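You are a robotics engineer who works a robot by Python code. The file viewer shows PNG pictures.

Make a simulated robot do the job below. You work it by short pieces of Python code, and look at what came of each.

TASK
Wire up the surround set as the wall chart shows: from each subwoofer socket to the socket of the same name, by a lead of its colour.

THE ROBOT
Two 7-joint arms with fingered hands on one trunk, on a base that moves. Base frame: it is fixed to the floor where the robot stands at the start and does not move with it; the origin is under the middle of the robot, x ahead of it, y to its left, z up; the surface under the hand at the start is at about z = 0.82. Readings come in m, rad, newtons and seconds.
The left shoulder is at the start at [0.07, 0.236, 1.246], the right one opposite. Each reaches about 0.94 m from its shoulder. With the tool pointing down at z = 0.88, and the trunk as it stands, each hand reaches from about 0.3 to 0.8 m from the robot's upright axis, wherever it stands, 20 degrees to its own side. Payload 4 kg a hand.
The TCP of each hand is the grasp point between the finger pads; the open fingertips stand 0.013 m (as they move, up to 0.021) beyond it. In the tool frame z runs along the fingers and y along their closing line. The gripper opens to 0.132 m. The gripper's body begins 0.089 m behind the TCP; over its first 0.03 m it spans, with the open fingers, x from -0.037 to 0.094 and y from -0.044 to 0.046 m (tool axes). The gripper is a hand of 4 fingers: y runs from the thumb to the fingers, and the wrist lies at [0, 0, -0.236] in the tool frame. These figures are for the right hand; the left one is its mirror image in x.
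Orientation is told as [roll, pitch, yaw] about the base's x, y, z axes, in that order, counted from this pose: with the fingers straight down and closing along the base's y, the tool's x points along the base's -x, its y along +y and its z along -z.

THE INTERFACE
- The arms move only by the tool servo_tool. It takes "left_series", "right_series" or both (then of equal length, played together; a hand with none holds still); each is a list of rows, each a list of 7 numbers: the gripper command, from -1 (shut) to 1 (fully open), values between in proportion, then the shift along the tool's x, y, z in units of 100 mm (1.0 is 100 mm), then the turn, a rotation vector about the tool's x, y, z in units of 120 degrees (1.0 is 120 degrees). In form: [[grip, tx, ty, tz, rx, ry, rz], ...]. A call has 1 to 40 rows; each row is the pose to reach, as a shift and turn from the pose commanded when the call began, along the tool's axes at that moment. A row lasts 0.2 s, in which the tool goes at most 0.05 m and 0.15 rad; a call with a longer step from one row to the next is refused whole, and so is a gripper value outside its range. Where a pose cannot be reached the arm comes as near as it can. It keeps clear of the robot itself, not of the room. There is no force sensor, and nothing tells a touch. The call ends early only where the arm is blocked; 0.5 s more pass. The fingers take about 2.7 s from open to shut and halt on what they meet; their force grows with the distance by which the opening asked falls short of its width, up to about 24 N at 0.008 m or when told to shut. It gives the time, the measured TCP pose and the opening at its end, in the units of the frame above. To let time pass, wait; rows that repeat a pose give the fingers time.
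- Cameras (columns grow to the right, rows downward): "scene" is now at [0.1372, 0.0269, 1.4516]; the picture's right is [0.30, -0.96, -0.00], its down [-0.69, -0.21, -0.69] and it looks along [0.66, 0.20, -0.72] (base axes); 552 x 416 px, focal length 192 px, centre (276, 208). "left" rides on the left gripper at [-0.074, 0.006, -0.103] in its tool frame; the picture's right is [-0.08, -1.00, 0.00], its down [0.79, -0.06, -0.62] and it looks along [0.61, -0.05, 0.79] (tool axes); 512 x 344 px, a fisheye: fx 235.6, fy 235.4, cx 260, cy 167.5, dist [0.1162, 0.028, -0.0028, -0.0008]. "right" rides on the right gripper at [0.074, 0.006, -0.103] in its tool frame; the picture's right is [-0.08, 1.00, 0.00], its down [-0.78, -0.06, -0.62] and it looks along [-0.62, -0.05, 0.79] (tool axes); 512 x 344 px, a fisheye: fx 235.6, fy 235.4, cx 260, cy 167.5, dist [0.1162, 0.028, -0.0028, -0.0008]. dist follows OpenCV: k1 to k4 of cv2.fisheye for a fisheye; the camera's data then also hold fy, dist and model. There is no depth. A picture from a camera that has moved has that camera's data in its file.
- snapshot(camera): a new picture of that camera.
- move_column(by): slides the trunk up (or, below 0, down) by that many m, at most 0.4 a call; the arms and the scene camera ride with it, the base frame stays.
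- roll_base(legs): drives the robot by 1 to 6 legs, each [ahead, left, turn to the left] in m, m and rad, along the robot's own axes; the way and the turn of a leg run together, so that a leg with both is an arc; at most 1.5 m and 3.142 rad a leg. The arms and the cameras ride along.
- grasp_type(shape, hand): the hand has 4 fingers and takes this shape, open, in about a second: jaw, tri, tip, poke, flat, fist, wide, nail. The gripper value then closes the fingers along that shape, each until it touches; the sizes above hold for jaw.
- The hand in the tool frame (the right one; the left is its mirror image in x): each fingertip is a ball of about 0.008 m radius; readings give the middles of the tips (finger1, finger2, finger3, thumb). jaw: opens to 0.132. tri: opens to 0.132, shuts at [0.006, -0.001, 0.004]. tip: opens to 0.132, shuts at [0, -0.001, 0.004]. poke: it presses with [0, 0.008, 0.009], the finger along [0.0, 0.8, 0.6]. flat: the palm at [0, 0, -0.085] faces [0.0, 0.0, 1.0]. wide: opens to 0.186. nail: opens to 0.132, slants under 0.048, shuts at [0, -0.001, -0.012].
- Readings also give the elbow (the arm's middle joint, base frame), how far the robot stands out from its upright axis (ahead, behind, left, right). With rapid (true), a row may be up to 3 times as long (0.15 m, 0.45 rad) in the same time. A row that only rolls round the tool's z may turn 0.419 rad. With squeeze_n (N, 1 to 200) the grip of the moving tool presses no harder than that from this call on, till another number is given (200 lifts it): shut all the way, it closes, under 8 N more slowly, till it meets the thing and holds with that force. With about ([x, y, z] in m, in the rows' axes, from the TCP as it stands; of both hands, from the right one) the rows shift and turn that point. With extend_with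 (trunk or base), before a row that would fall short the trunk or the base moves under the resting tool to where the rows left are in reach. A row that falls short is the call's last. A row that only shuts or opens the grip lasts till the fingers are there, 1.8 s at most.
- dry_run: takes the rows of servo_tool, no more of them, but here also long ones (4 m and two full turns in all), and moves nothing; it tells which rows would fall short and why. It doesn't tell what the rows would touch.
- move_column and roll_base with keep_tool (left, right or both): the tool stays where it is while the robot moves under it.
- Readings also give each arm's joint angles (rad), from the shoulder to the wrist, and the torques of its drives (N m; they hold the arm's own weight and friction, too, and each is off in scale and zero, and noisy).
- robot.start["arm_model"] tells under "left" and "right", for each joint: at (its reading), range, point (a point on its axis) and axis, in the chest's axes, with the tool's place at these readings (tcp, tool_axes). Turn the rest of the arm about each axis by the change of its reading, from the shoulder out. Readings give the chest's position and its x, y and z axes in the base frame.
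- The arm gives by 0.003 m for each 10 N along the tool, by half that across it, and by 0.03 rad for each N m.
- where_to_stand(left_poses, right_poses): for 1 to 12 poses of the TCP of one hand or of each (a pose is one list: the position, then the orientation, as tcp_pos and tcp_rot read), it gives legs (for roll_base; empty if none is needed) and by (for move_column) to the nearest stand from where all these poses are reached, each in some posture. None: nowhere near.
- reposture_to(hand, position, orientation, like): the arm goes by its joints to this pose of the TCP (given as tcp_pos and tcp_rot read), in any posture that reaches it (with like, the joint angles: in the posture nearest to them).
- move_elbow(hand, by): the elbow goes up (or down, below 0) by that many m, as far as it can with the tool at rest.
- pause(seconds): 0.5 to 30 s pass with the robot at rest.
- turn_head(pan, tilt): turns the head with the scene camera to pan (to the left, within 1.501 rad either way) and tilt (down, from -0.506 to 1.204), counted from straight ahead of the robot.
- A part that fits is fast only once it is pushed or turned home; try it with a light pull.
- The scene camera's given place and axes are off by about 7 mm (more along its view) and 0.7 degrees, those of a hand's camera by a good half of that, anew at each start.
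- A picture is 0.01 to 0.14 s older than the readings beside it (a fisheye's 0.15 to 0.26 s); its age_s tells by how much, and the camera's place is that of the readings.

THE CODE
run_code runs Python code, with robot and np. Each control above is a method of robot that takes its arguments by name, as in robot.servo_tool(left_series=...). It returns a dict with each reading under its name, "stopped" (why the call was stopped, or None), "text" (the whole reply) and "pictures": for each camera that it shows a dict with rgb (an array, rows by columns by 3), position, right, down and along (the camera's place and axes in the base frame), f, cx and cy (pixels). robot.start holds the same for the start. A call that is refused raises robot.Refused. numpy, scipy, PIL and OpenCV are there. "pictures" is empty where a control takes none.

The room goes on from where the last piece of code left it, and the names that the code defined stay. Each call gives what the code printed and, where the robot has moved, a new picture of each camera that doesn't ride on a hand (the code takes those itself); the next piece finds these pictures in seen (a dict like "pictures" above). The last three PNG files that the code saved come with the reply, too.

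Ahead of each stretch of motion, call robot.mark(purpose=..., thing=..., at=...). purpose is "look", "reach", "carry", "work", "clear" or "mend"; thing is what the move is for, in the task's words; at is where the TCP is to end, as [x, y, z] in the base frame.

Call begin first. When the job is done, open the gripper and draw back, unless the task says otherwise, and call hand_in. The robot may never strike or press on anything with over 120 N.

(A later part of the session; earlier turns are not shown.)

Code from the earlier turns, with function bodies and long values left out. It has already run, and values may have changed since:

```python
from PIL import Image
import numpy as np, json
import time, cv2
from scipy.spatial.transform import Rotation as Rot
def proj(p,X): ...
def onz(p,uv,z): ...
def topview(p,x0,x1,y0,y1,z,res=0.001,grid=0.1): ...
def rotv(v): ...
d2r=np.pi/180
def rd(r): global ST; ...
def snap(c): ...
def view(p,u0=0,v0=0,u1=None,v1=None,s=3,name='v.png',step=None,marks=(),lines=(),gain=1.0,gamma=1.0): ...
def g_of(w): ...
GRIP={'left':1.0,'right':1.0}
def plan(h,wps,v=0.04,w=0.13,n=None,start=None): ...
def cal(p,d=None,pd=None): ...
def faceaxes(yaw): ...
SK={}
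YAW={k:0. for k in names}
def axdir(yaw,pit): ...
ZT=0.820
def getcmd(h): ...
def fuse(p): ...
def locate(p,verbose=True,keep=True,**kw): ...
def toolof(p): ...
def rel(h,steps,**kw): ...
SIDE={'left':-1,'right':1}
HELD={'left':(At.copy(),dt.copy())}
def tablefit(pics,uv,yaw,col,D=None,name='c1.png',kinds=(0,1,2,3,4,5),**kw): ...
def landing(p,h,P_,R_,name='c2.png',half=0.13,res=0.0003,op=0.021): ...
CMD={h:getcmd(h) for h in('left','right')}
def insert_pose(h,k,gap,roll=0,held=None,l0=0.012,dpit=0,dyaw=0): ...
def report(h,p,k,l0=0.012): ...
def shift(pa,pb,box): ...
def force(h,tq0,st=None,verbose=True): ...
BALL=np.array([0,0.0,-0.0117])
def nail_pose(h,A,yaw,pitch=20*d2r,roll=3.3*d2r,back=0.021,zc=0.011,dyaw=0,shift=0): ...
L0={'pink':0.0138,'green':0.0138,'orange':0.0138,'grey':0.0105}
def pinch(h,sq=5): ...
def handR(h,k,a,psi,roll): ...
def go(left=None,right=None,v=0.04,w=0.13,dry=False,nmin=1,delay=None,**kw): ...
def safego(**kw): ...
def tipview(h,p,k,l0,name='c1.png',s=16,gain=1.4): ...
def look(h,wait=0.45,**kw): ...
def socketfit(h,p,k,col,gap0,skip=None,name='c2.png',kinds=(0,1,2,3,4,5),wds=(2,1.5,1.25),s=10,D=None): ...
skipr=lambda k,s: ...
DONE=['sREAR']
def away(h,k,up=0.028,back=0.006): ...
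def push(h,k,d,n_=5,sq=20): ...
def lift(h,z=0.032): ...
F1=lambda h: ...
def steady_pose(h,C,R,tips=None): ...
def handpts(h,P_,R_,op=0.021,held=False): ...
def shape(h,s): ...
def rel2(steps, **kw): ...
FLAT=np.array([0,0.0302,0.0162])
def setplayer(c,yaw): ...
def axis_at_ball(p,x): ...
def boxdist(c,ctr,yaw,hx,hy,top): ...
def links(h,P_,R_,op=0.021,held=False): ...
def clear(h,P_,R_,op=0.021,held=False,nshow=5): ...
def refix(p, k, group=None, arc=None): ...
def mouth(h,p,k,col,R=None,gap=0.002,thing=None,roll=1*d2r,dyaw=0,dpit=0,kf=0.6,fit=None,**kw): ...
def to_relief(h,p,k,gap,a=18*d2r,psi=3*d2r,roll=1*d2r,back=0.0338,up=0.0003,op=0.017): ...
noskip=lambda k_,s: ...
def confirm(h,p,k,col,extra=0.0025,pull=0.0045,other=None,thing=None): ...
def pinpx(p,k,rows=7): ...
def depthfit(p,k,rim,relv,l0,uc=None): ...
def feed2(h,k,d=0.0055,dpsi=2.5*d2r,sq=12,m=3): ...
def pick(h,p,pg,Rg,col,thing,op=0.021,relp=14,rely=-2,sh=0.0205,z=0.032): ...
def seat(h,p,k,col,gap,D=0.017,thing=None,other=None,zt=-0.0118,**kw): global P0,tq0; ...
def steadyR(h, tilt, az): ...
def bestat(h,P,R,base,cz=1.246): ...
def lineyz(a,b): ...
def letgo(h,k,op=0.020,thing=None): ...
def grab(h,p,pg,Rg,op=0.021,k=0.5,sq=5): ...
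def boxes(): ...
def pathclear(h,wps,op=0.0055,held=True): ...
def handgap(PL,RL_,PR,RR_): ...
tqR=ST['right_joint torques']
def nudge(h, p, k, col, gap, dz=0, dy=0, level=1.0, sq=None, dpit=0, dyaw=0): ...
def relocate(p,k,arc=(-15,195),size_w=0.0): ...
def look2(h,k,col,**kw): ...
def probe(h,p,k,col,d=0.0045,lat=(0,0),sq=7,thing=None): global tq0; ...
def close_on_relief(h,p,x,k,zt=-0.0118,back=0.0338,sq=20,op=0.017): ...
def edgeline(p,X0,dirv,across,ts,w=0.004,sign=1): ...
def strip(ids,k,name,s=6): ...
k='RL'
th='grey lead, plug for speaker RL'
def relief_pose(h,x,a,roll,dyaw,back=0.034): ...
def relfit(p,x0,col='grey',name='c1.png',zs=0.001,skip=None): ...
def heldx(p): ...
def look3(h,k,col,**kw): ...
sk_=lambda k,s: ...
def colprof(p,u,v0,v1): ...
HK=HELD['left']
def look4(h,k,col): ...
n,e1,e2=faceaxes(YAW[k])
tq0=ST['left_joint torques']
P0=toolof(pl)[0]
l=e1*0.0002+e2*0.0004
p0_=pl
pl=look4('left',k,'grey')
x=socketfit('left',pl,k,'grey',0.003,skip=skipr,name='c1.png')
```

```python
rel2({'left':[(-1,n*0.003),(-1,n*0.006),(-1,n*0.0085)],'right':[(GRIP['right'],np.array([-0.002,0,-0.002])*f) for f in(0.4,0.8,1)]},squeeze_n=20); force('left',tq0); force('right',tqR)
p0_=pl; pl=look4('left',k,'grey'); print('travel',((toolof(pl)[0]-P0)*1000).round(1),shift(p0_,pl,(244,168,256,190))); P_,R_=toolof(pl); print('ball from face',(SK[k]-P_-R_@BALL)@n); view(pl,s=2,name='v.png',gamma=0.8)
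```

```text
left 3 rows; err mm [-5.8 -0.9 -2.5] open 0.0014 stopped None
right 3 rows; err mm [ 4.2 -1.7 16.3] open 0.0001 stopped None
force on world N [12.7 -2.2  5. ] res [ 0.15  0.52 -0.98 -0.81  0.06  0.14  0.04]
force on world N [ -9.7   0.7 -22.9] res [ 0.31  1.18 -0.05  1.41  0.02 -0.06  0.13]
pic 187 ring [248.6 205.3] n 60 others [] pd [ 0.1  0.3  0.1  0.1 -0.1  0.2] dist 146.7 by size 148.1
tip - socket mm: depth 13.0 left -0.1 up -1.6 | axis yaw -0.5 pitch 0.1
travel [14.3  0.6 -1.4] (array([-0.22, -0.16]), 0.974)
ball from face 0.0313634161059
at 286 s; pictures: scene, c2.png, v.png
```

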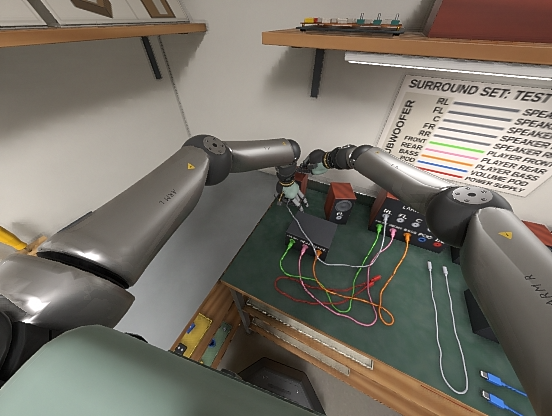

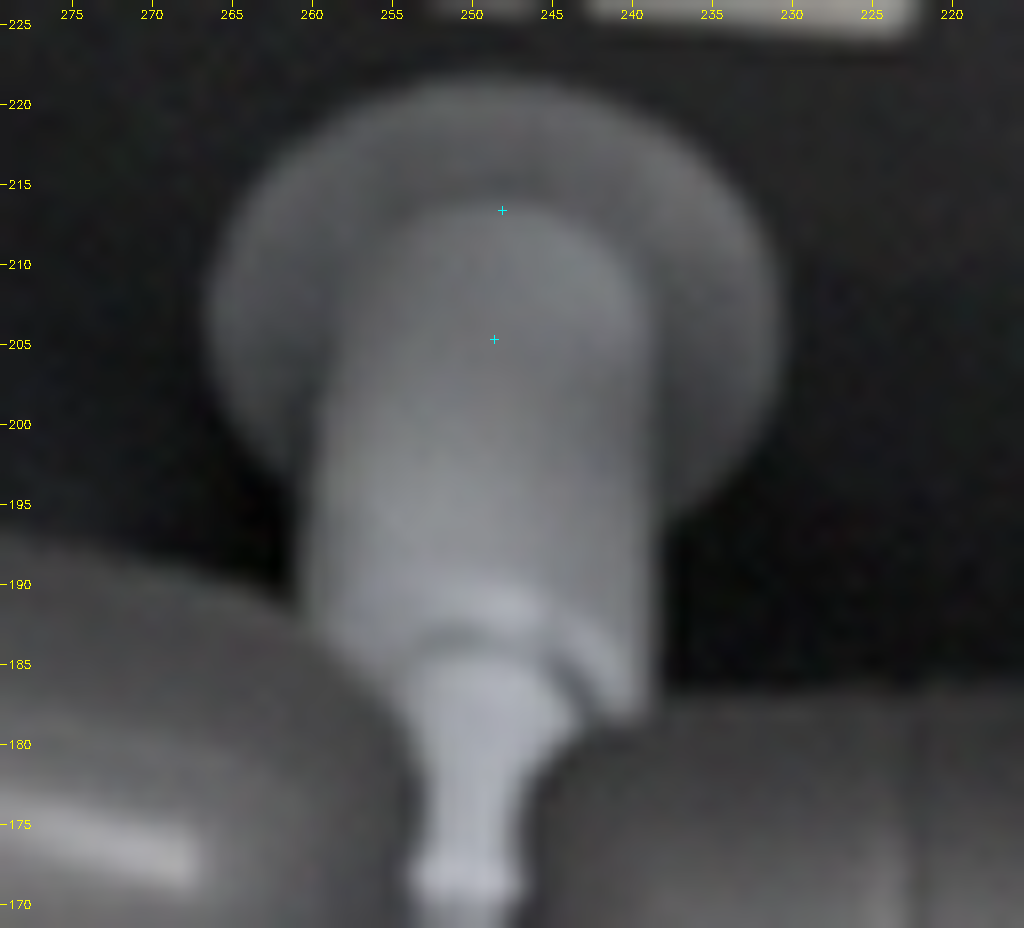

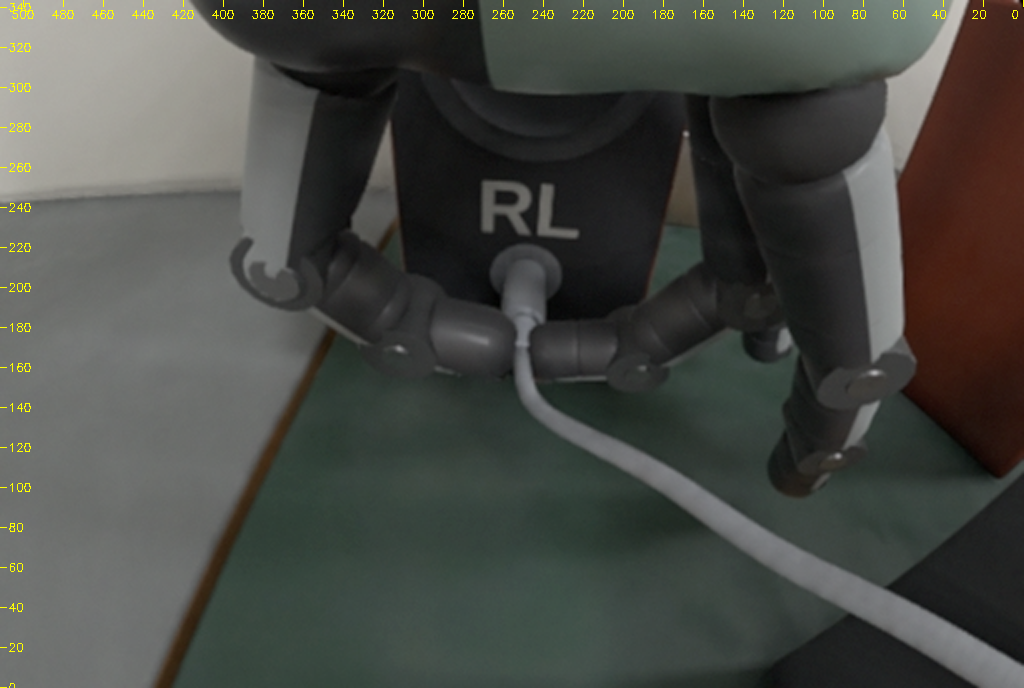

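```python
def rimgap(p,k):
    c=proj(cal(p),SK[k])[0]; u=int(round(c[0])); Y=p['rgb'].astype(float)@np.array([0.299,0.587,0.114]); v0=int(c[1])
    pr_=Y[v0:v0+24,u-1:u+2].mean(1); print('from v',v0,pr_.round(0).astype(int))
rimgap(pl,k); P1=toolof(pl)[0]
rel('left',[(-1,n*0.0017),(-1,n*0.003)],squeeze_n=20); force('left',tq0)
pl=look4('left',k,'grey'); print('more travel',((toolof(pl)[0]-P1)*1000).round(1)); rimgap(pl,k)
P_=toolof(pl)[0]; back=(CMD['left'][0]-P_)@n+0.0045; print(back)
robot.mark(purpose='work',thing=th,at=[float(a) for a in P_])
rel2({'left':[(-1,-n*back*f) for f in(0.4,0.8,1)],'right':[(GRIP['right'],np.array([0.006,0,0.002])*f) for f in(0.4,0.8,1)]},squeeze_n=20); force('left',tq0)
pl=look4('left',k,'grey'); rimgap(pl,k); P_,R_=toolof(pl); print('ball from face',(SK[k]-P_-R_@BALL)@n); view(pl,s=2,name='v.png',gamma=0.8)
```

```text
from v 205 [61 60 60 60 59 60 60 59 56 45 40 43 45 46 49 48 38 22 14 13 17 39 63 73]
left 2 rows; err mm [-7.4 -0.3 -3.8] mrad [-0.  6.  1.] open 0.0016 tq [44.09, 1.37, 6.64, -12.44, 5.07, -2.51, -0.18] stopped None
left cmd [0.8526 0.8388 0.8523] [0.0177 0.2077 3.1403] res 0.001 meas [0.8462, 0.8389, 0.8489] [0.018, 0.206, 3.135] 1.1
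force on world N [17.4 -2.7  6.6] res [-0.35  1.19 -1.81 -2.29  0.13  0.33 -0.04]
pic 188 ring [248.3 204.7] n 58 others [] pd [ 0.1  0.   0.2  0.  -0.2  0. ] dist 145.0 by size 146.3
tip - socket mm: depth 14.7 left 0.0 up -2.2 | axis yaw -0.5 pitch 0.0
more travel [ 1.6  0.2 -0.5]
from v 204 [60 58 59 58 58 59 57 57 54 49 43 41 45 45 48 49 44 30 15 13 13 22 48 64]
0.010811915973126252
left 3 rows; err mm [ 2.6  0.7 -0.8] open 0.0003 stopped None
right 3 rows; err mm [-0.1 -0.7 15.2] open 0.0001 stopped None
force on world N [-4.4  0.2  2. ] res [ 0.32  0.34 -0.5  -0.07  0.03  0.05  0.03]
pic 189 ring [248.6 203.3] n 58 others [] pd [-0.   0.2 -0.   0.1  0.   0.1] dist 148.6 by size 149.1
tip - socket mm: depth 12.1 left -0.0 up 0.5 | axis yaw -0.5 pitch 0.4
from v 203 [61 59 59 61 62 63 63 63 60 53 45 45 49 50 52 48 36 21 13 13 20 47 71 77]
ball from face 0.032294378211597356
at 288 s; pictures: scene, c2.png, v.png
```

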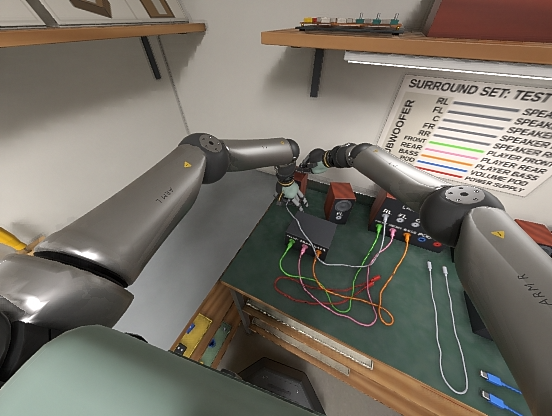

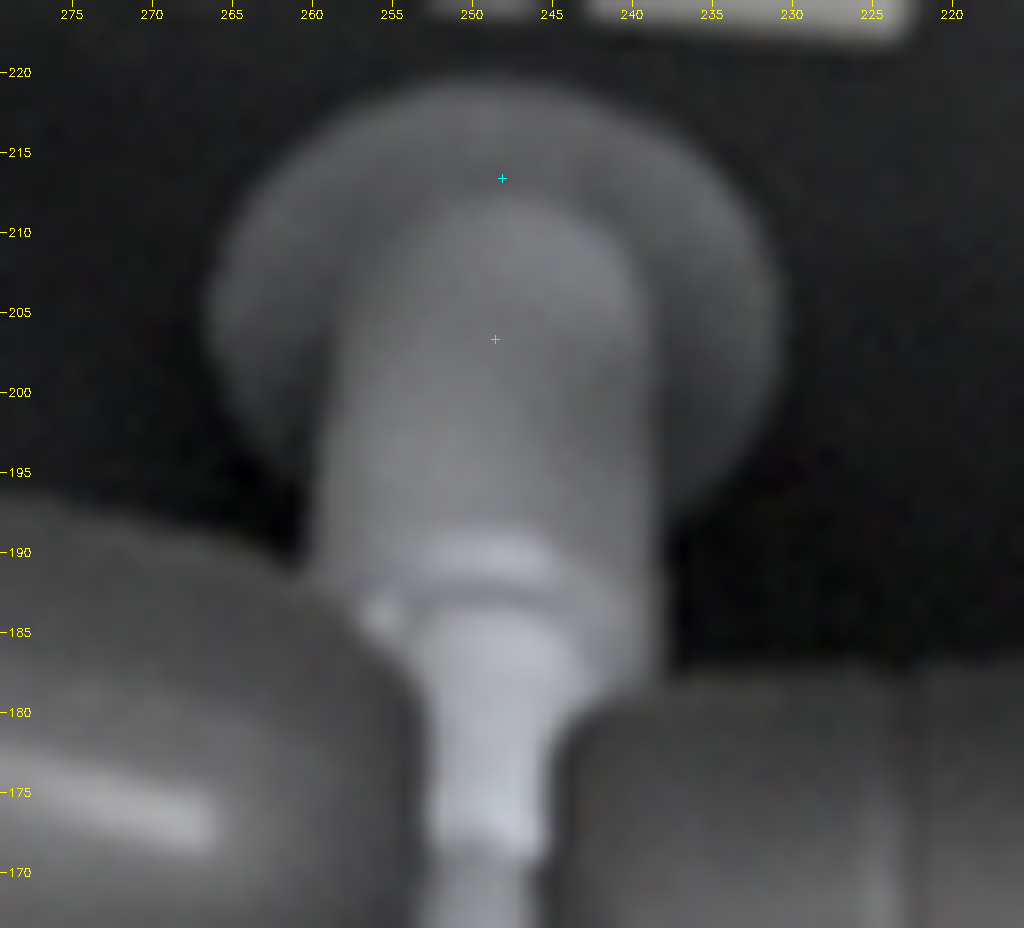

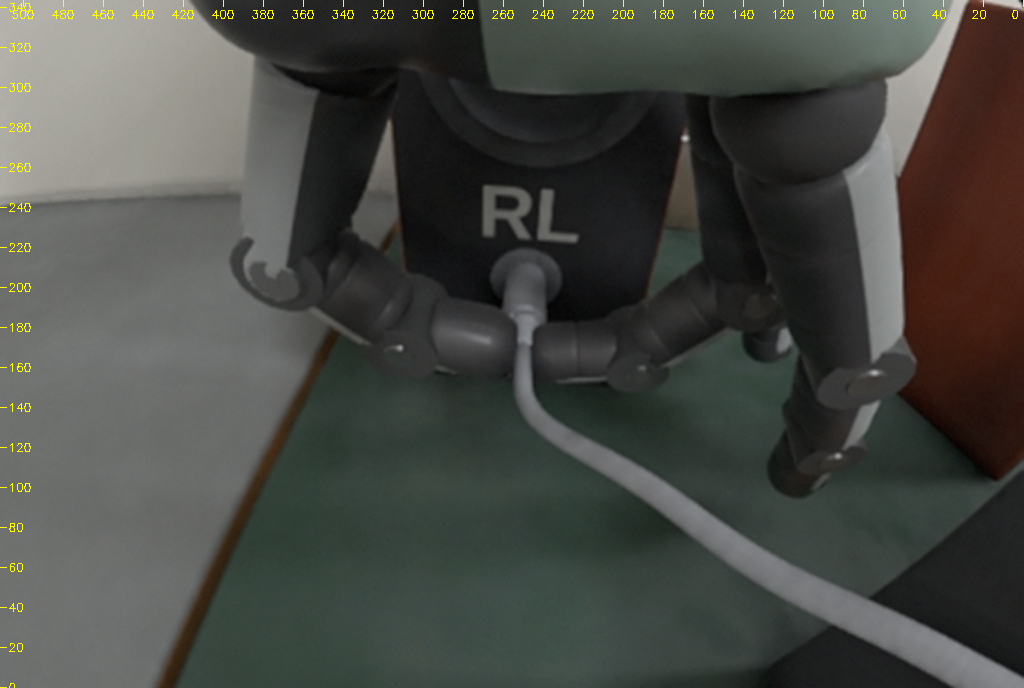

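```python
DONE.append('RL')
def stdheld(h,relp=14,sh=0.0225):
    sx=-SIDE[h]; return (np.array([sx*sh,-0.001,-0.0047+sh*np.tan(relp*d2r)]),np.array([sx*np.cos(relp*d2r),0,np.sin(relp*d2r)]))
g2a=np.array([0.811,0.272,0.826,1*d2r,0]); g2b=np.array([0.812,0.224,0.826,0,0])
T={}
T['L pick a']=('left',)+nail_pose('left',g2a[:3],g2a[3],14*d2r); T['L pick b']=('left',)+nail_pose('left',g2b[:3],g2b[3],14*d2r); T['R pick b']=('right',)+nail_pose('right',g2b[:3],g2b[3],14*d2r)
T['L FL']=('left',)+insert_pose('left','FL',-0.005,d2r,stdheld('left'),0.0102); T['L sFL']=('left',)+insert_pose('left','sFL',-0.005,d2r,stdheld('left'),0.0102); T['R sFL']=('right',)+insert_pose('right','sFL',-0.005,5*d2r,stdheld('right'),0.0102)
cF=SK['FL']+axdir(YAW['FL'],0)*0.062; cF[2]=0.97
for az in(240,255,270):
    R_=steadyR('right',56*d2r,az*d2r); T['R st %d'%az]=('right',cF+np.array([0,0,0.008])-R_@FLAT,R_)
    print(az,handgap(*T['L FL'][1:],*T['R st %d'%az][1:])); clear('right',*T['R st %d'%az][1:])
for g in(0.011,0.002,-0.005):
    clear('left',*insert_pose('left','FL',g,d2r,stdheld('left'),0.0102),0.0055,True)
for base in((0.135,0.30,0),(0.135,0.36,0),(0.135,0.40,0.1),(0.135,0.33,0.1)):
    print(base)
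    for nm,(h,P_,R_) in T.items(): print('  ',nm,*bestat(h,P_,R_,base))
```

```text
240 (np.float64(-0.007), 'w0.19', 'body-25,30,-105')
clear FL: f1D 17 f2D 17 f3D 17
255 (np.float64(0.017), 'w0.14', 'f3P')
clear FL: f1D 17 f2D 17 f3D 17
270 (np.float64(0.03), 'body-25,30,-140', 'f3P')
clear FL: f1D 17 f2D 17 f3D 17
clear pREAR: thP -9 thDP6 -3 thDP3 2 | sBASS: f3 25 f3D 36 f1 44 | FL: f3P 26 f3PK3 28 body-25,-30,-105 29
clear pREAR: thP -1 thDP6 5 thPK3 8 | sBASS: f3 28 f3D 37 f1 37 | FL: f3P 18 f3PK3 19 body-25,-30,-105 20
clear pREAR: thP 5 thPK3 12 thDP6 12 | FL: f3PK3 12 f3P 13 body-25,-30,-105 13
(0.135, 0.3, 0)
   L pick a ok 0.24 [ 0.79 -0.16 -0.36  0.97 -1.06 -1.45 -0.09] [0.46 0.47 1.03]
   L pick b ok 0.2 [ 0.94 -0.2  -0.57  0.77 -1.07 -1.27  0.07] [0.49 0.45 1.07]
   R pick b ok 0.4 [ 1.5   0.26 -1.87  1.19 -1.06 -0.12  0.96] [0.54 0.   1.21]
   L FL ok 0.28 [ 0.61  0.09  0.06  1.34 -0.14 -1.73 -1.11] [0.43 0.57 0.98]
   L sFL ok 0.33 [ 1.71  0.21 -1.98  1.06 -1.13  0.13  0.9 ] [0.54 0.58 1.28]
   R sFL ok 0.05 [ 1.2  -0.35 -0.36  0.45 -0.84 -1.33 -0.24] [0.51 0.19 1.16]
   R st 240 FAIL 0.0 [ 1.53 -0.4  -2.03  0.44 -0.25  0.3  -1.32] [0.51 0.22 1.22]
   R st 255 FAIL 0.0 [ 1.52 -0.4  -2.18  0.35 -0.07  0.58 -1.29] [0.51 0.22 1.21]
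   R st 270 FAIL 0.0 [ 1.5  -0.4  -2.2   0.27 -0.01  0.79 -1.41] [0.51 0.22 1.21]
(0.135, 0.36, 0)
   L pick a ok 0.18 [ 0.97 -0.22 -0.61  0.72 -1.06 -1.24  0.11] [0.49 0.5  1.08]
   L pick b ok 0.07 [ 1.   -0.33 -0.61  0.58 -0.82 -1.23 -0.09] [0.49 0.46 1.09]
   R pick b ok 0.41 [ 1.49  0.4  -1.85  1.27 -1.05 -0.13  0.88] [0.53 0.02 1.21]
   L FL ok 0.27 [ 0.61  0.05 -0.08  1.36 -0.03 -1.74 -1.08] [0.43 0.61 0.98]
   L sFL ok 0.32 [ 1.7   0.06 -1.98  0.94 -1.14  0.16  0.94] [0.55 0.59 1.28]
   R sFL ok 0.19 [ 1.64 -0.21 -2.    0.62 -1.13  0.26  0.94] [0.53 0.22 1.26]
   R st 240 FAIL 0.03 [ 1.53 -0.37 -2.08  0.38 -0.25  0.42 -1.31] [0.51 0.27 1.22]
   R st 255 FAIL 0.02 [ 1.49 -0.38 -2.24  0.23 -0.03  0.73 -1.28] [0.51 0.28 1.2 ]
   R st 270 FAIL 0.04 [ 1.48 -0.36 -2.2   0.2  -0.01  0.91 -1.44] [0.51 0.27 1.2 ]
(0.135, 0.4, 0.1)
   L pick a FAIL 0.0 [ 0.97 -0.4  -0.64  0.58 -0.73 -1.22 -0.19] [0.46 0.51 1.09]
   L pick b FAIL 0.0 [ 0.96 -0.4  -0.76  0.63 -0.78 -1.14 -0.07] [0.46 0.51 1.09]
   R pick b ok 0.42 [ 1.49  0.65 -1.84  1.42 -1.05 -0.17  0.86] [0.53 0.01 1.21]
   L FL ok 0.33 [ 0.77 -0.06 -0.06  1.09 -0.88 -1.68 -0.3 ] [0.44 0.64 1.02]
   L sFL ok 0.14 [ 1.17 -0.26 -0.35  0.55 -1.12 -1.38 -0.13] [0.5  0.57 1.15]
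   R sFL ok 0.36 [ 1.7   0.12 -1.97  1.01 -1.11  0.14  1.06] [0.57 0.19 1.28]
   R st 240 ok 0.43 [ 1.5   0.03 -1.65  0.82 -0.49  0.13 -1.65] [0.57 0.23 1.22]
   R st 255 ok 0.29 [ 1.54 -0.11 -1.93  0.47 -0.33  0.65 -1.64] [0.56 0.27 1.22]
   R st 270 FAIL 0.18 [ 1.48 -0.2  -2.18  0.21 -0.01  1.01 -1.48] [0.55 0.3  1.2 ]
(0.135, 0.33, 0.1)
   L pick a ok 0.12 [ 1.   -0.28 -0.66  0.64 -1.02 -1.18  0.03] [0.48 0.49 1.09]
   L pick b FAIL 0.01 [ 0.98 -0.39 -0.6   0.56 -0.72 -1.24 -0.26] [0.47 0.45 1.09]
   R pick b ok 0.41 [ 1.5   0.49 -1.86  1.37 -1.06 -0.17  0.98] [ 0.56 -0.    1.22]
   L FL ok 0.34 [ 0.76  0.    0.05  1.11 -0.89 -1.67 -0.42] [0.44 0.6  1.02]
   L sFL ok 0.32 [ 1.67 -0.05 -1.98  0.79 -1.15  0.2   0.82] [0.52 0.56 1.27]
   R sFL ok 0.3 [ 1.66 -0.1  -1.96  0.74 -1.14  0.2   1.03] [0.56 0.2  1.26]
   R st 240 FAIL 0.14 [ 1.53 -0.27 -1.92  0.45 -0.36  0.32 -1.43] [0.54 0.25 1.22]
   R st 255 FAIL 0.08 [ 1.49 -0.32 -2.23  0.24 -0.05  0.71 -1.27] [0.53 0.27 1.2 ]
   R st 270 FAIL 0.1 [ 1.48 -0.3  -2.2   0.2  -0.01  0.9  -1.42] [0.53 0.26 1.2 ]
at 288 s; pictures: none, as the robot has not moved
```

```python
def boxlines(p,kk):
    c,yw,hx,hy,top=boxes()[kk]; Rz=rotv([0,0,yw]); C=[c*np.array([1,1,0])+Rz@np.array([a*hx,b*hy,0]) for a,b in((1,1),(1,-1),(-1,-1),(-1,1),(1,1))]; L=[]
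    for z in(ZT,top): L.append(proj(cal(p),np.concatenate([np.linspace(C[i],C[i+1],12)+[0,0,z] for i in range(4)])))
    for i in range(4): L.append(proj(cal(p),np.linspace(C[i]+[0,0,ZT],C[i]+[0,0,top],8)))
    return L
view(pl,0,0,260,220,4,'c1.png',gamma=0.7,lines=boxlines(pl,'pREAR')+boxlines(pl,'FL'))
def mind(h,P_,R_,op,held,kk):
    return min((round((boxdist(c,*boxes()[kk])-r)*1000),nm) for nm,(c,r) in links(h,P_,R_,op,held).items())
def low(h,P_,R_,op,held): return min((round((c[2]-r-ZT)*1000),nm) for nm,(c,r) in links(h,P_,R_,op,held).items())
n=axdir(YAW['FL'],0)
for roll in(0,-6,-10,-14):
    for a_ in(10,14):
        s=''
        for g in(0.006,0.0015,-0.006):
            tp=insert_pose('left','FL',g,roll*d2r,stdheld('left',a_),0.0102); s+=str(mind('left',*tp,0.0055,True,'pREAR'))+str(mind('left',*tp,0.0055,True,'FL')[0])+' '
        Rn=handR('left','FL',a_*d2r,-3*d2r,roll*d2r); Pn=SK['FL']-n*0.0385-Rn@BALL
        print(roll,a_,s,'| relief',mind('left',Pn,Rn,0.016,False,'pREAR'),low('left',Pn,Rn,0.002,True),mind('left',Pn+n*0.006,Rn,0.002,True,'FL'))
tp=insert_pose('left','FL',-0.005,-8*d2r,stdheld('left',12),0.0102)
for base in((0.132,0.40,0.2),(0.132,0.42,0.25)):
    print(base,'L',*bestat('left',*tp,base)); print(' R b',*bestat(*T['R pick b'],base)); print(' R sFL',*bestat(*T['R sFL'],base))
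    for dep in(0.062,0.075):
      cF=SK['FL']+n*dep; cF[2]=0.97
      for az in(260,270,280):
        R_=steadyR('right',56*d2r,az*d2r); P_=cF+np.array([0,0,0.008])-R_@FLAT; print('  ',dep,az,handgap(*tp,P_,R_),*bestat('right',P_,R_,base))
```

```text
0 10 (-1, 'thP')16 (3, 'thP')12 (10, 'thP')4  | relief (-5, 'thP') (24, 'f1') (7, 'body-25,30,-105')
0 14 (-4, 'thP')22 (0, 'thP')18 (7, 'thP')11  | relief (-7, 'thP') (23, 'f1') (12, 'f3P')
-6 10 (3, 'thP')16 (6, 'thP')12 (13, 'thP')4  | relief (-3, 'thP') (15, 'f1') (7, 'body-25,30,-105')
-6 14 (0, 'thP')24 (3, 'thP')19 (10, 'thP')12  | relief (-5, 'thP') (13, 'f1') (14, 'body-25,30,-105')
-10 10 (6, 'thP')16 (9, 'thP')12 (15, 'thP')4  | relief (-1, 'thP') (8, 'f1') (8, 'body-25,30,-105')
-10 14 (3, 'thP')24 (6, 'thP')19 (12, 'thP')12  | relief (-3, 'thP') (7, 'f1') (14, 'body-25,30,-105')
-14 10 (8, 'thP')16 (12, 'thP')12 (18, 'thP')4  | relief (2, 'thP') (2, 'f1') (10, 'body-25,-30,-105')
-14 14 (6, 'thDP6')24 (9, 'thP')19 (15, 'thP')12  | relief (0, 'thP') (1, 'f1') (16, 'body-25,30,-105')
(0.132, 0.4, 0.2) L ok 0.27 [ 1.1  -0.13 -0.41  0.54 -1.01 -1.47 -0.03] [0.47 0.65 1.12]
 R b ok 0.42 [ 1.48  0.81 -1.82  1.51 -1.05 -0.2   0.88] [0.54 0.01 1.21]
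 R sFL ok 0.36 [ 1.72  0.29 -1.97  1.16 -1.11  0.1   1.12] [0.59 0.18 1.29]
   0.062 260 (np.float64(0.001), 'w0.24', 'w0.14') ok 0.45 [ 1.53  0.05 -1.82  0.56 -0.44  0.66 -1.8 ] [0.58 0.26 1.23]
   0.062 270 (np.float64(0.019), 'w0.14', 'f3P') FAIL 0.21 [ 1.5  -0.08 -2.15  0.25 -0.04  1.03 -1.51] [0.57 0.3  1.2 ]
   0.062 280 (np.float64(0.029), 'w0.14', 'f3P') FAIL 0.17 [ 1.49 -0.09 -2.16  0.2  -0.01  1.16 -1.58] [0.57 0.3  1.2 ]
   0.075 260 (np.float64(0.012), 'w0.24', 'w0.14') ok 0.37 [ 1.53 -0.03 -1.99  0.41 -0.27  0.78 -1.63] [0.57 0.29 1.22]
   0.075 270 (np.float64(0.031), 'w0.24', 'w0.14') FAIL 0.18 [ 1.49 -0.1  -2.16  0.22 -0.02  1.02 -1.49] [0.57 0.31 1.2 ]
   0.075 280 (np.float64(0.041), 'w0.14', 'f3P') FAIL 0.16 [ 1.48 -0.09 -2.16  0.2  -0.01  1.14 -1.58] [0.57 0.31 1.2 ]
(0.132, 0.42, 0.25) L ok 0.18 [ 1.11 -0.23 -0.44  0.5  -0.8  -1.47 -0.21] [0.46 0.65 1.12]
 R b ok 0.42 [ 1.46  0.94 -1.8   1.57 -1.05 -0.21  0.85] [0.54 0.01 1.21]
 R sFL ok 0.36 [ 1.74  0.43 -1.97  1.28 -1.11  0.06  1.13] [0.6  0.17 1.29]
   0.062 260 (np.float64(0.001), 'w0.24', 'w0.14') ok 0.64 [ 1.53  0.24 -1.72  0.76 -0.51  0.55 -1.87] [0.6  0.24 1.23]
   0.062 270 (np.float64(0.019), 'w0.14', 'f3P') ok 0.4 [ 1.54  0.08 -1.99  0.44 -0.31  0.95 -1.78] [0.59 0.29 1.22]
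   0.062 280 (np.float64(0.029), 'w0.14', 'f3P') FAIL 0.18 [ 1.49 -0.   -2.16  0.22 -0.01  1.2  -1.6 ] [0.58 0.32 1.2 ]
   0.075 260 (np.float64(0.012), 'w0.24', 'w0.14') ok 0.57 [ 1.53  0.17 -1.77  0.63 -0.49  0.63 -1.86] [0.6  0.27 1.23]
   0.075 270 (np.float64(0.031), 'w0.24', 'w0.14') FAIL 0.25 [ 1.51  0.01 -2.13  0.28 -0.07  1.04 -1.56] [0.58 0.31 1.21]
   0.075 280 (np.float64(0.041), 'w0.14', 'f3P') FAIL 0.17 [ 1.49 -0.01 -2.16  0.21 -0.01  1.19 -1.6 ] [0.58 0.32 1.2 ]
at 288 s; pictures: c1.png
```

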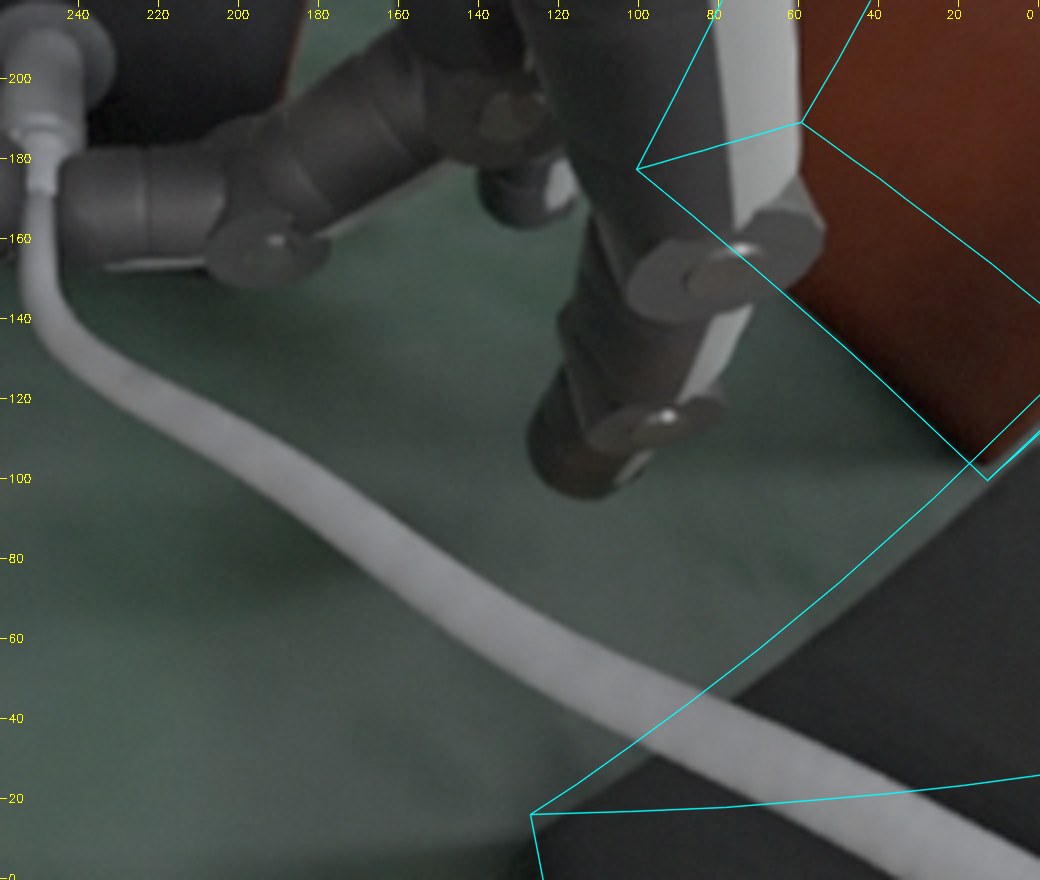

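```python
q=cal(pl)
print([onz(q,uv,ZT).round(4) for uv in((123,13),(74,45),(20,97),(3,116))],onz(q,(14,103),ZT).round(4))
def segd(c,a,b):
    t=np.clip((c-a)@(b-a)/((b-a)@(b-a)),0,1); return np.linalg.norm(c-a-t*(b-a))
def links2(h,P_,R_,op,held):
    LK=dict(links(h,P_,R_,op,held))
    for z in(0.15,0.19,0.236): LK['w%.2f'%z]=(P_-R_[:,2]*z,0.042)
    return LK
def clear2(h,P_,R_,op=0.021,held=False,skip=(),lim=0.022,pr=True):
    LK=links2(h,P_,R_,op,held); out=[]
    for kk,b in boxes().items():
        d,nm=min((boxdist(c,*b)-r,nm) for nm,(c,r) in LK.items())
        if d<lim: out.append((round(d*1000),kk,nm))
    for kk in DONE:
        if kk in skip: continue
        n_=axdir(YAW[kk],0)
        d,nm=min((min(segd(c,SK[kk]-n_*0.005,SK[kk]-n_*0.021)-0.0065,segd(c,SK[kk]-n_*0.026,SK[kk]-n_*0.05)-0.003)-r,nm) for nm,(c,r) in LK.items())
        if d<lim: out.append((round(d*1000),'plug '+kk,nm))
    d,nm=min((c[2]-r-ZT,nm) for nm,(c,r) in LK.items())
    if d<0.012: out.append((round(d*1000),'table',nm))
    out.sort()
    if pr: print('clear',' | '.join('%s %s %d'%(b,c,a) for a,b,c in out))
    return out
def path2(h,wps,op=0.0055,held=True,skip=(),lim=0.02):
    Pi,Ri,si,L=plan(h,wps,0.01,0.04,40,start=CMD[h]); res={}
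    for P_,R_ in zip(Pi,Ri):
        for d,kk,nm in clear2(h,P_,R_,op,held,skip,lim,False):
            if d<res.get(kk,(99,))[0]: res[kk]=(d,nm,P_.round(3).tolist())
    print(h,'path',res)
n=axdir(YAW['FL'],0)
for roll in(25,32,38,45):
    print('roll',roll)
    for g in(0.010,0.0015,-0.006): clear2('right',*insert_pose('right','FL',g,roll*d2r,stdheld('right',14),0.0102),0.0055,True)
    Rn=handR('right','FL',15*d2r,0,roll*d2r); Pn=SK['FL']-n*0.0385-Rn@BALL; clear2('right',Pn,Rn,0.016,False); clear2('right',Pn,Rn,0.002,True); clear2('right',Pn+n*0.007,Rn,0.002,True)
```

```text
[array([0.7778, 0.7701, 0.82  ]), array([0.7934, 0.7332, 0.82  ]), array([0.8289, 0.6633, 0.82  ]), array([0.8473, 0.6272, 0.82  ])] [0.8343 0.6522 0.82  ]
roll 25
clear pREAR f1D -7 | FL f3 11
clear pREAR f1P -3 | FL f3 2
clear FL f3 -5 | pREAR f1P 0
clear pREAR f1P -10 | FL f3 4
clear pREAR f1P -10 | FL f3 4
clear pREAR f1P -7 | FL f3 -3
roll 32
clear pREAR f1D -7 | FL f3 11 | sBASS body-25,-30,-140 21
clear pREAR f1P 1 | FL f3 2 | sBASS body-25,-30,-140 16
clear FL f3 -5 | pREAR f1P 4 | sBASS body-25,-30,-140 13
clear pREAR f1P -7 | FL f3 4 | sBASS body-25,-30,-140 21
clear pREAR f1P -7 | FL f3 4 | sBASS body-25,-30,-140 21
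clear FL f3 -3 | pREAR f1P -3 | sBASS body-25,-30,-140 17
roll 38
clear pREAR f1D -5 | FL f3 11 | sBASS body-25,-30,-140 15
clear FL f3 2 | pREAR f1D 2 | sBASS body-25,-30,-140 8 | plug sRL body25,-30,-140 20
clear FL f3 -5 | sBASS body-25,-30,-140 3 | pREAR f1P 7 | plug sRL body25,-30,-140 19
clear pREAR f1P -2 | FL f3 4 | sBASS body-25,-30,-140 13 | plug sRL body25,-30,-140 21
clear pREAR f1P -2 | FL f3 4 | sBASS body-25,-30,-140 13 | plug sRL body25,-30,-140 21
clear FL f3 -3 | pREAR f1P 0 | sBASS body-25,-30,-140 9 | plug sRL body25,-30,-140 19
roll 45
clear pREAR f1D -3 | plug sRL w0.15 7 | sBASS body-25,-30,-140 10 | FL f3 11
clear FL f3 2 | pREAR f1D 2 | sBASS body-25,-30,-140 2 | plug sRL body25,-30,-140 6
clear FL f3 -5 | sBASS body-25,-30,-140 -4 | plug sRL body25,-30,-140 5 | pREAR f1D 9
clear pREAR f1D -1 | FL f3 4 | plug sRL w0.15 7 | sBASS body-25,-30,-140 8
clear pREAR f1D -1 | FL f3 4 | plug sRL w0.15 7 | sBASS body-25,-30,-140 8
clear FL f3 -3 | sBASS body-25,-30,-140 2 | pREAR f1P 5 | plug sRL w0.15 8
at 288 s; pictures: none, as the robot has not moved
```

```python
def tobase(P_,R_,frm,to):
    A=rotv([0,0,frm[2]]); B=rotv([0,0,to[2]]); return np.r_[to[:2],0]+B@A.T@(np.array(P_)-np.r_[frm[:2],0]),B@A.T@R_
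def dry_at(base,**hands):
    cur=np.array(ST['robot x, y, heading']); ser={}
    for h,ps_ in hands.items():
        rows=[]
        for pz in ps_:
            P_,R_=tobase(pz[0],pz[1],np.array(base),cur) if len(pz)==2 else pz[:2]; p0,Ra=CMD[h]
            rows.append([float(a) for a in [GRIP[h]]+list(Ra.T@(P_-p0)*10)+list(Rot.from_matrix(Ra.T@R_).as_rotvec()/(2*np.pi/3))])
        ser[h+'_series']=rows
    m=max(len(s) for s in ser.values()); ser={a:s+[s[-1]]*(m-len(s)) for a,s in ser.items()}
    t=robot.dry_run(**ser)['text']; return t.split(' fingertips at')[0][:330].replace('\n',' ')
UP=np.array([0,0,1.])
pa=T['L pick a'][1:]
for base in((0.13,0.46,-0.25),(0.13,0.44,-0.2),(0.13,0.40,-0.1),(0.13,0.36,0)):
    print(base,bestat('left',*pa,base)[:2],dry_at(base,left=[(pa[0]+UP*0.15-[0.04,0,0],pa[1]),pa],right=[(np.array([0.75,-0.05,1.1]),CMD['right'][1])]))
tp=insert_pose('left','FL',-0.005,-9*d2r,stdheld('left',12),0.0102)
for base in((0.13,0.46,0.15),(0.13,0.46,0.22),(0.13,0.44,0.25)):
    for dep,az,tl in((0.07,272,56),(0.075,268,62),(0.075,280,56)):
        cF=SK['FL']+n*dep; cF[2]=0.97; R_=steadyR('right',tl*d2r,az*d2r); P_=cF+np.array([0,0,0.008])-R_@FLAT
        print(base,dep,az,tl,handgap(*tp,P_,R_)[0],bestat('right',P_,R_,base)[:2],bestat('left',*tp,base)[:2],dry_at(base,left=[(tp[0]+UP*0.12-[0.04,0,0],tp[1]),tp],right=[(P_+UP*0.04,R_),(P_-UP*0.02,R_)]))
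```

```text
(0.13, 0.46, -0.25) ('ok', np.float64(0.26)) every row is in reach left
(0.13, 0.44, -0.2) ('ok', np.float64(0.24)) every row is in reach left
(0.13, 0.4, -0.1) ('ok', np.float64(0.21)) every row is in reach left
(0.13, 0.36, 0) ('ok', np.float64(0.17)) every row is in reach left
(0.13, 0.46, 0.15) 0.07 272 56 0.028 ('FAIL', np.float64(0.19)) ('ok', np.float64(0.22)) right hand would fall short: row 1, 2 (row 1: the arm is stretched; short by 0.018 m and 0.087 rad; no clear posture reaches the last pose from here; it does with the base 0.1 m ahead and 0.0 to the left; it does with the tool turned by [0.0, -0.297, -0.436] rad about the base axes; with extend_with the robot looks for a place f
(0.13, 0.46, 0.15) 0.075 268 62 0.028 ('FAIL', np.float64(0.22)) ('ok', np.float64(0.22)) right hand would fall short: row 2 (row 2: the arm is stretched; short by 0.041 m and 0.0 rad; the last pose is in reach with the trunk moved by -0.05 m; with extend_with the robot looks for a place from which the rows are in reach) left
(0.13, 0.46, 0.15) 0.075 280 56 0.041 ('FAIL', np.float64(0.17)) ('ok', np.float64(0.22)) left hand would fall short: row 2 (row 2: the arm would meet the other arm; short by 0.026 m and 0.0 rad; the last pose is in reach with the trunk moved by 0.05 m; with extend_with the robot looks for a place from which the rows are in reach) right hand would fall short: row 1, 2 (row 1: the arm is stretched; short by 0.048 m an
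(0.13, 0.46, 0.22) 0.07 272 56 0.028 ('FAIL', np.float64(0.27)) ('ok', np.float64(0.14)) every row is in reach left
(0.13, 0.46, 0.22) 0.075 268 62 0.028 ('ok', np.float64(0.41)) ('ok', np.float64(0.14)) every row is in reach left
(0.13, 0.46, 0.22) 0.075 280 56 0.041 ('FAIL', np.float64(0.17)) ('ok', np.float64(0.14)) right hand would fall short: row 1, 2 (row 1: the arm is stretched; short by 0.05 m and 0.209 rad; no clear posture reaches the last pose from here; it does with the base 0.1 m ahead and 0.0 to the left; it does with the tool turned by [0.035, -0.297, -0.436] rad about the base axes; with extend_with the robot looks for a place 
(0.13, 0.44, 0.25) 0.07 272 56 0.028 ('FAIL', np.float64(0.28)) ('ok', np.float64(0.13)) every row is in reach left
(0.13, 0.44, 0.25) 0.075 268 62 0.028 ('ok', np.float64(0.43)) ('ok', np.float64(0.13)) every row is in reach left
(0.13, 0.44, 0.25) 0.075 280 56 0.041 ('FAIL', np.float64(0.17)) ('ok', np.float64(0.13)) right hand would fall short: row 1, 2 (row 1: the arm is stretched; short by 0.049 m and 0.175 rad; no clear posture reaches the last pose from here; it does with the base 0.1 m ahead and 0.0 to the left; it does with the tool turned by [0.017, -0.297, -0.436] rad about the base axes; with extend_with the robot looks for a place
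at 288 s; pictures: scene
```

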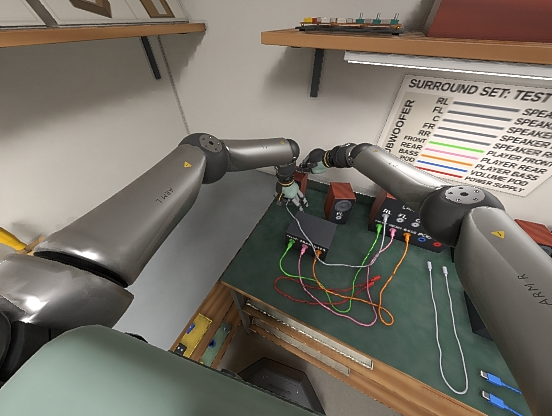

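```python
S1=np.array([0.13,0.45,-0.2]); S2=np.array([0.13,0.45,0.23]); cur=np.array(ST['robot x, y, heading'])
cF=SK['FL']+axdir(YAW['FL'],0)*0.075; cF[2]=0.97; RsF=steadyR('right',62*d2r,268*d2r); PsF=cF+np.array([0,0,0.008])-RsF@FLAT
Rt=tobase(PsF+np.array([-0.035,-0.07,0.095]),RsF,S2,cur)
pa=nail_pose('left',g2a[:3],g2a[3],12*d2r,3.3*d2r,0.023)
Lt=tobase(pa[0]+np.array([-0.055,0.01,0.165]),pa[1],S1,cur); print(Rt[0],Lt[0])
aw=away('left','RL',up=0.03,back=0.008)
wl=[(aw[0],aw[1],g_of(0.02)),(np.array([0.795,0.81,0.96]),aw[1]),Lt]
PR,RR_=CMD['right']; wr=[(PR+np.array([0,-0.005,0.045]),RR_),(PR+np.array([-0.02,-0.09,0.095]),rotv(Rot.from_matrix(Rt[1]@RR_.T).as_rotvec()*0.45)@RR_),Rt]
path2('left',wl,0.02,False,skip=('RL',)); path2('right',wr)
r=go(left=wl,right=wr,v=0.035,dry=True)
for f in np.linspace(0,1,6):
    b=cur+(S1-cur)*f; print(b.round(2),end=' L '); clear2('left',*tobase(*Lt,cur,b),0.02,lim=0.05); print('   R',end=' '); clear2('right',*tobase(*Rt,cur,b),lim=0.05)
print(dry_at(S1,left=[Lt+(0,),(pa[0]+UP*0.05,pa[1]),pa],right=[Rt+(0,)]),handgap(*pa,*tobase(*Rt,cur,S1)))
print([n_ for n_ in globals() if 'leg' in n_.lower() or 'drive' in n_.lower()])
```

```text
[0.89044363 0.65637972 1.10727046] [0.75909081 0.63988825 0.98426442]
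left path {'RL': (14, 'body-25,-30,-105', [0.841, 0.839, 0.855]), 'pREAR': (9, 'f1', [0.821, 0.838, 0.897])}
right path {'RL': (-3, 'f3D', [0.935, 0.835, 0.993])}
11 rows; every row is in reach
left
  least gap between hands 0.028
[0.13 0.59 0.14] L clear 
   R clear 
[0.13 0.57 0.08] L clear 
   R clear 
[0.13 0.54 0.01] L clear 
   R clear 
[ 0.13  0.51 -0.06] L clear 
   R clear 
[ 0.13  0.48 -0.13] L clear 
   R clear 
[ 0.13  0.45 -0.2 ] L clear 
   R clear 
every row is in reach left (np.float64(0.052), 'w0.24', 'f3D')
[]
at 288 s; pictures: scene
```

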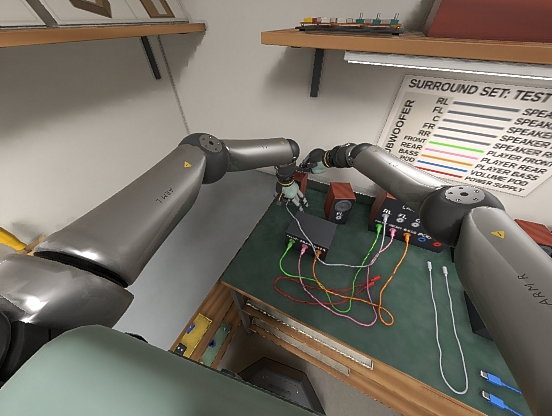

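```python
def legto(S):
    c=np.array(ST['robot x, y, heading']); d=np.r_[S[:2]-c[:2],0]; t=S[2]-c[2]; f=(t/2)/np.sin(t/2) if abs(t)>1e-4 else 1
    v=rotv([0,0,-(c[2]+t/2)])@d*f; return [float(v[0]),float(v[1]),float(t)]
def drive(S):
    r=rd(robot.roll_base(legs=[legto(np.array(S))])); print('base',r['robot x, y, heading'],'stopped',r['stopped'],'t',r['time'])
    for h in('left','right'): CMD[h]=getcmd(h)
    return r
letgo('left','RL',thing=th)
pl=look('left',keep=False); tipview('left',pl,'RL',0.0102,name='c2.png'); rimgap(pl,'RL')
robot.mark(purpose='clear',thing=th,at=[float(a) for a in Lt[0]])
aw=away('left','RL',up=0.03,back=0.007); wl[0]=(aw[0],aw[1],g_of(0.02))
safego(left=wl,right=wr,v=0.035)
th='grey lead, plug for speaker FL'; k='FL'
robot.mark(purpose='reach',thing=th,at=[float(a) for a in pa[0]])
drive(S1)
pl=look('left',keep=False); view(pl,s=2,name='v.png',gamma=0.8)
```

```text
left 2 rows; err mm [0.7 1.1 1.4] mrad [ 1. -4. -5.] open 0.0193 tq [33.93, 1.06, 5.52, -3.94, 0.65, -0.05, -0.13] stopped None
pic 190 pd [-0.5  0.2 -0.9  0.1  0.7  0.1] {'RL': [0.1, -0.2]}
from v 202 [65 65 64 64 65 66 65 64 61 54 51 52 54 56 58 52 36 20 14 14 24 53 74 72]
11 rows; every row is in reach
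left
  least gap between hands 0.026
left 11 rows; err mm [-0.5  1.  -0.2] mrad [-5.  4. -7.] open 0.0202 tq [30.64, 2.82, 7.59, -3.52, 0.29, -0.19, -0.09] stopped None
right 11 rows; err mm [-0.   0.1  0.1] mrad [-1.  4. -3.] open 0.0001 tq [23.91, -1.7, 10.62, -0.88, 1.25, 0.35, 0.22] stopped None
base [0.1278, 0.4504, -0.206] stopped None t 294.5
left cmd [0.7336 0.2782 0.9834] [ 0.0579  0.2041 -3.1328] res 0.0009 meas [0.7342, 0.278, 0.9836] [0.06, 0.204, -3.125] 1.0
right cmd [0.8621 0.2475 1.1066] [-1.0795 -0.0078  2.6701] res 0.0011 meas [0.862, 0.2464, 1.1065] [-1.083, -0.007, 2.667] 1.6
pic 191 pd [-1.3 -1.5  0.4  0.4  0.5 -1. ] {'C': [-0.0, 0.1], 'FL': [0.3, 0.0], 'POD': [-0.0, -0.0], 'RR': [-0.0, -0.1], 'sDC': [-0.1, 0.0], 'sFR': [-0.1, -0.0], 'sFRONT': [0.1, 0.1], 'sRR': [-0.1, -0.1]}
at 294 s; pictures: scene, c2.png, v.png
```

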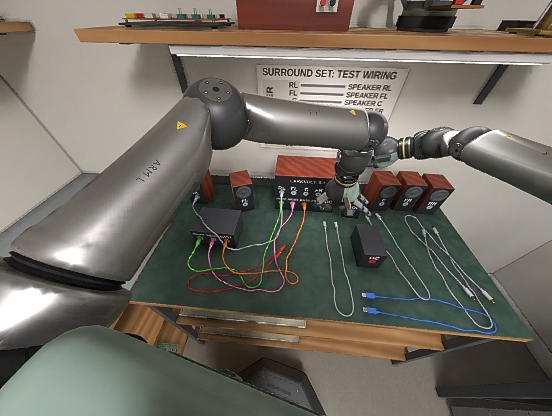

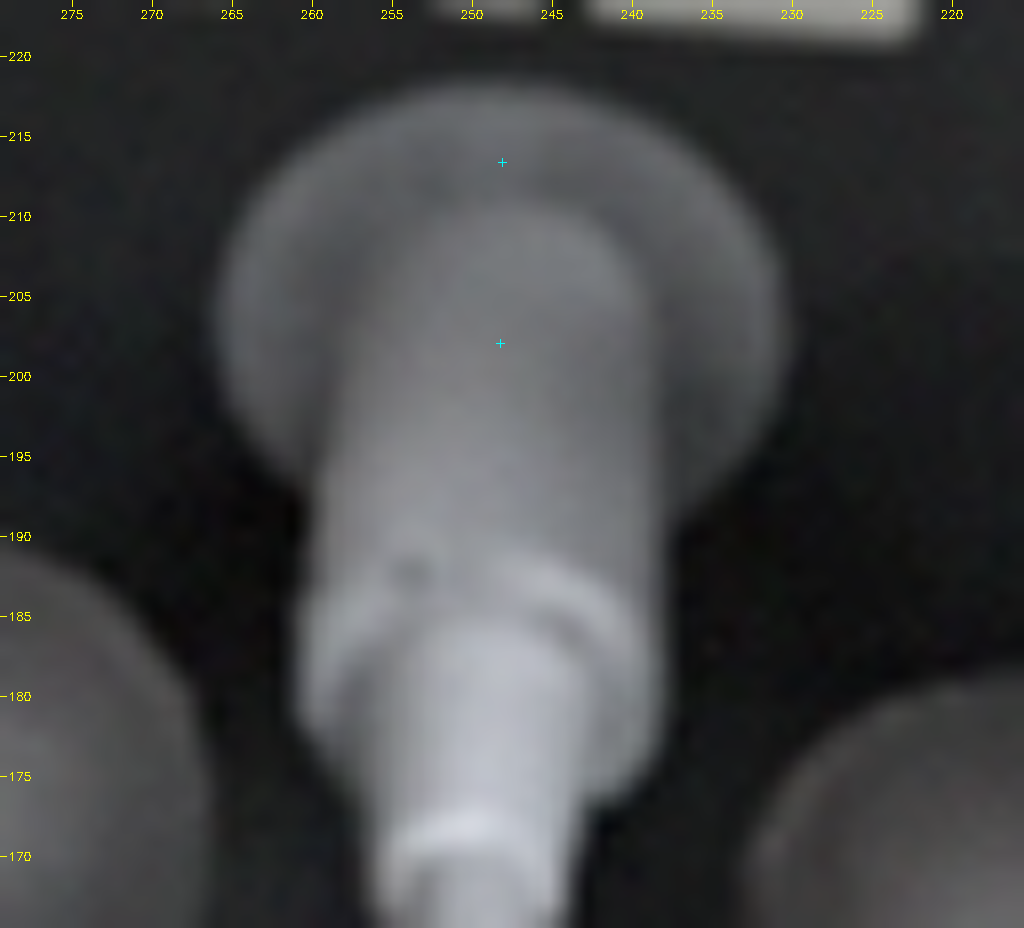

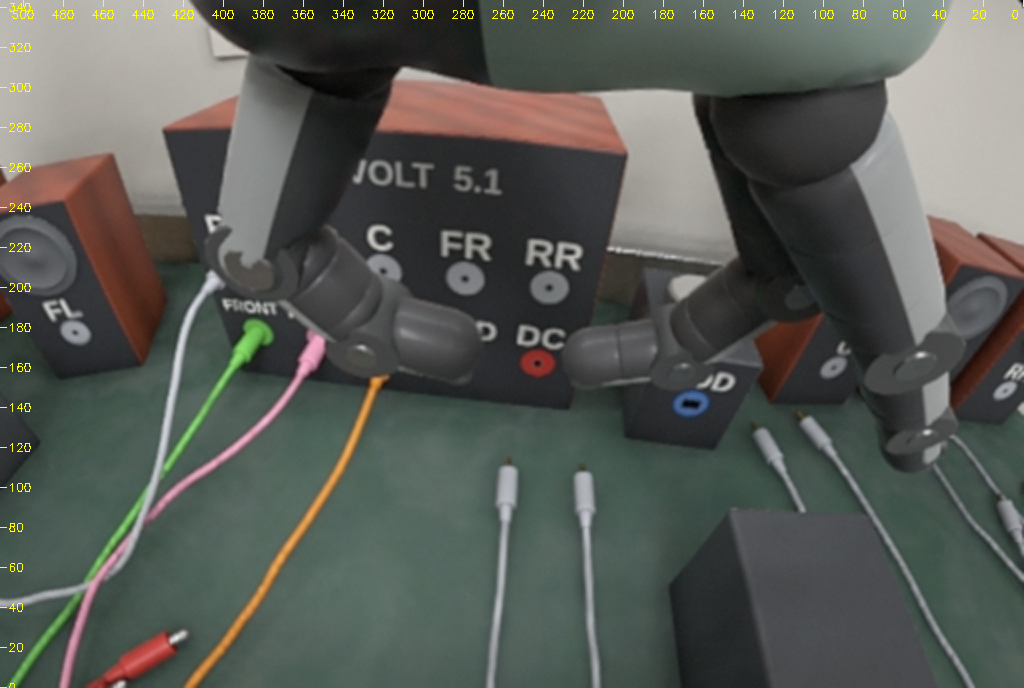

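```python
ps=locate(snap('scene'),keep=False)
Image.fromarray(topview(cal(ps),0.38,1.05,-0.3,0.95,ZT+0.003,0.001)).save('c2.png')
g2b=tablefit([pl],g2b[:3],g2b[3],'grey',name=None); g2a=tablefit([pl],g2a[:3],g2a[3],'grey',name='c1.png')
pg,Rg=nail_pose('left',g2a[:3],g2a[3],12*d2r,3.3*d2r,0.023); clear2('left',pg,Rg,0.02); landing(pl,'left',pg,Rg,'v.png')
```

```text
pic 192 no rings
fit A [0.8122 0.2262 0.8255] yaw 1.9 pit 0.1 {} n 79 med 0.32 out 9 sd [0.3  0.13 0.3 ] [0.4 0.8]
fit A [0.8106 0.2739 0.8255] yaw 1.1 pit 0.2 {} n 78 med 0.2 out 11 sd [0.3 0.1 0.3] [0.3 0.7]
clear table th 1 | DC f1D 18
bottoms mm: th 0.6  thD 7.7  thP 31.0  f2 2.8  f2D 11.5  f2P 37.5  f1 3.8  f1D 14.5  f3 13.3  f3D 24.1  f3P 49.2  f3K 84.5  cam 64.9
at 294 s; pictures: c2.png, c1.png, v.png
```

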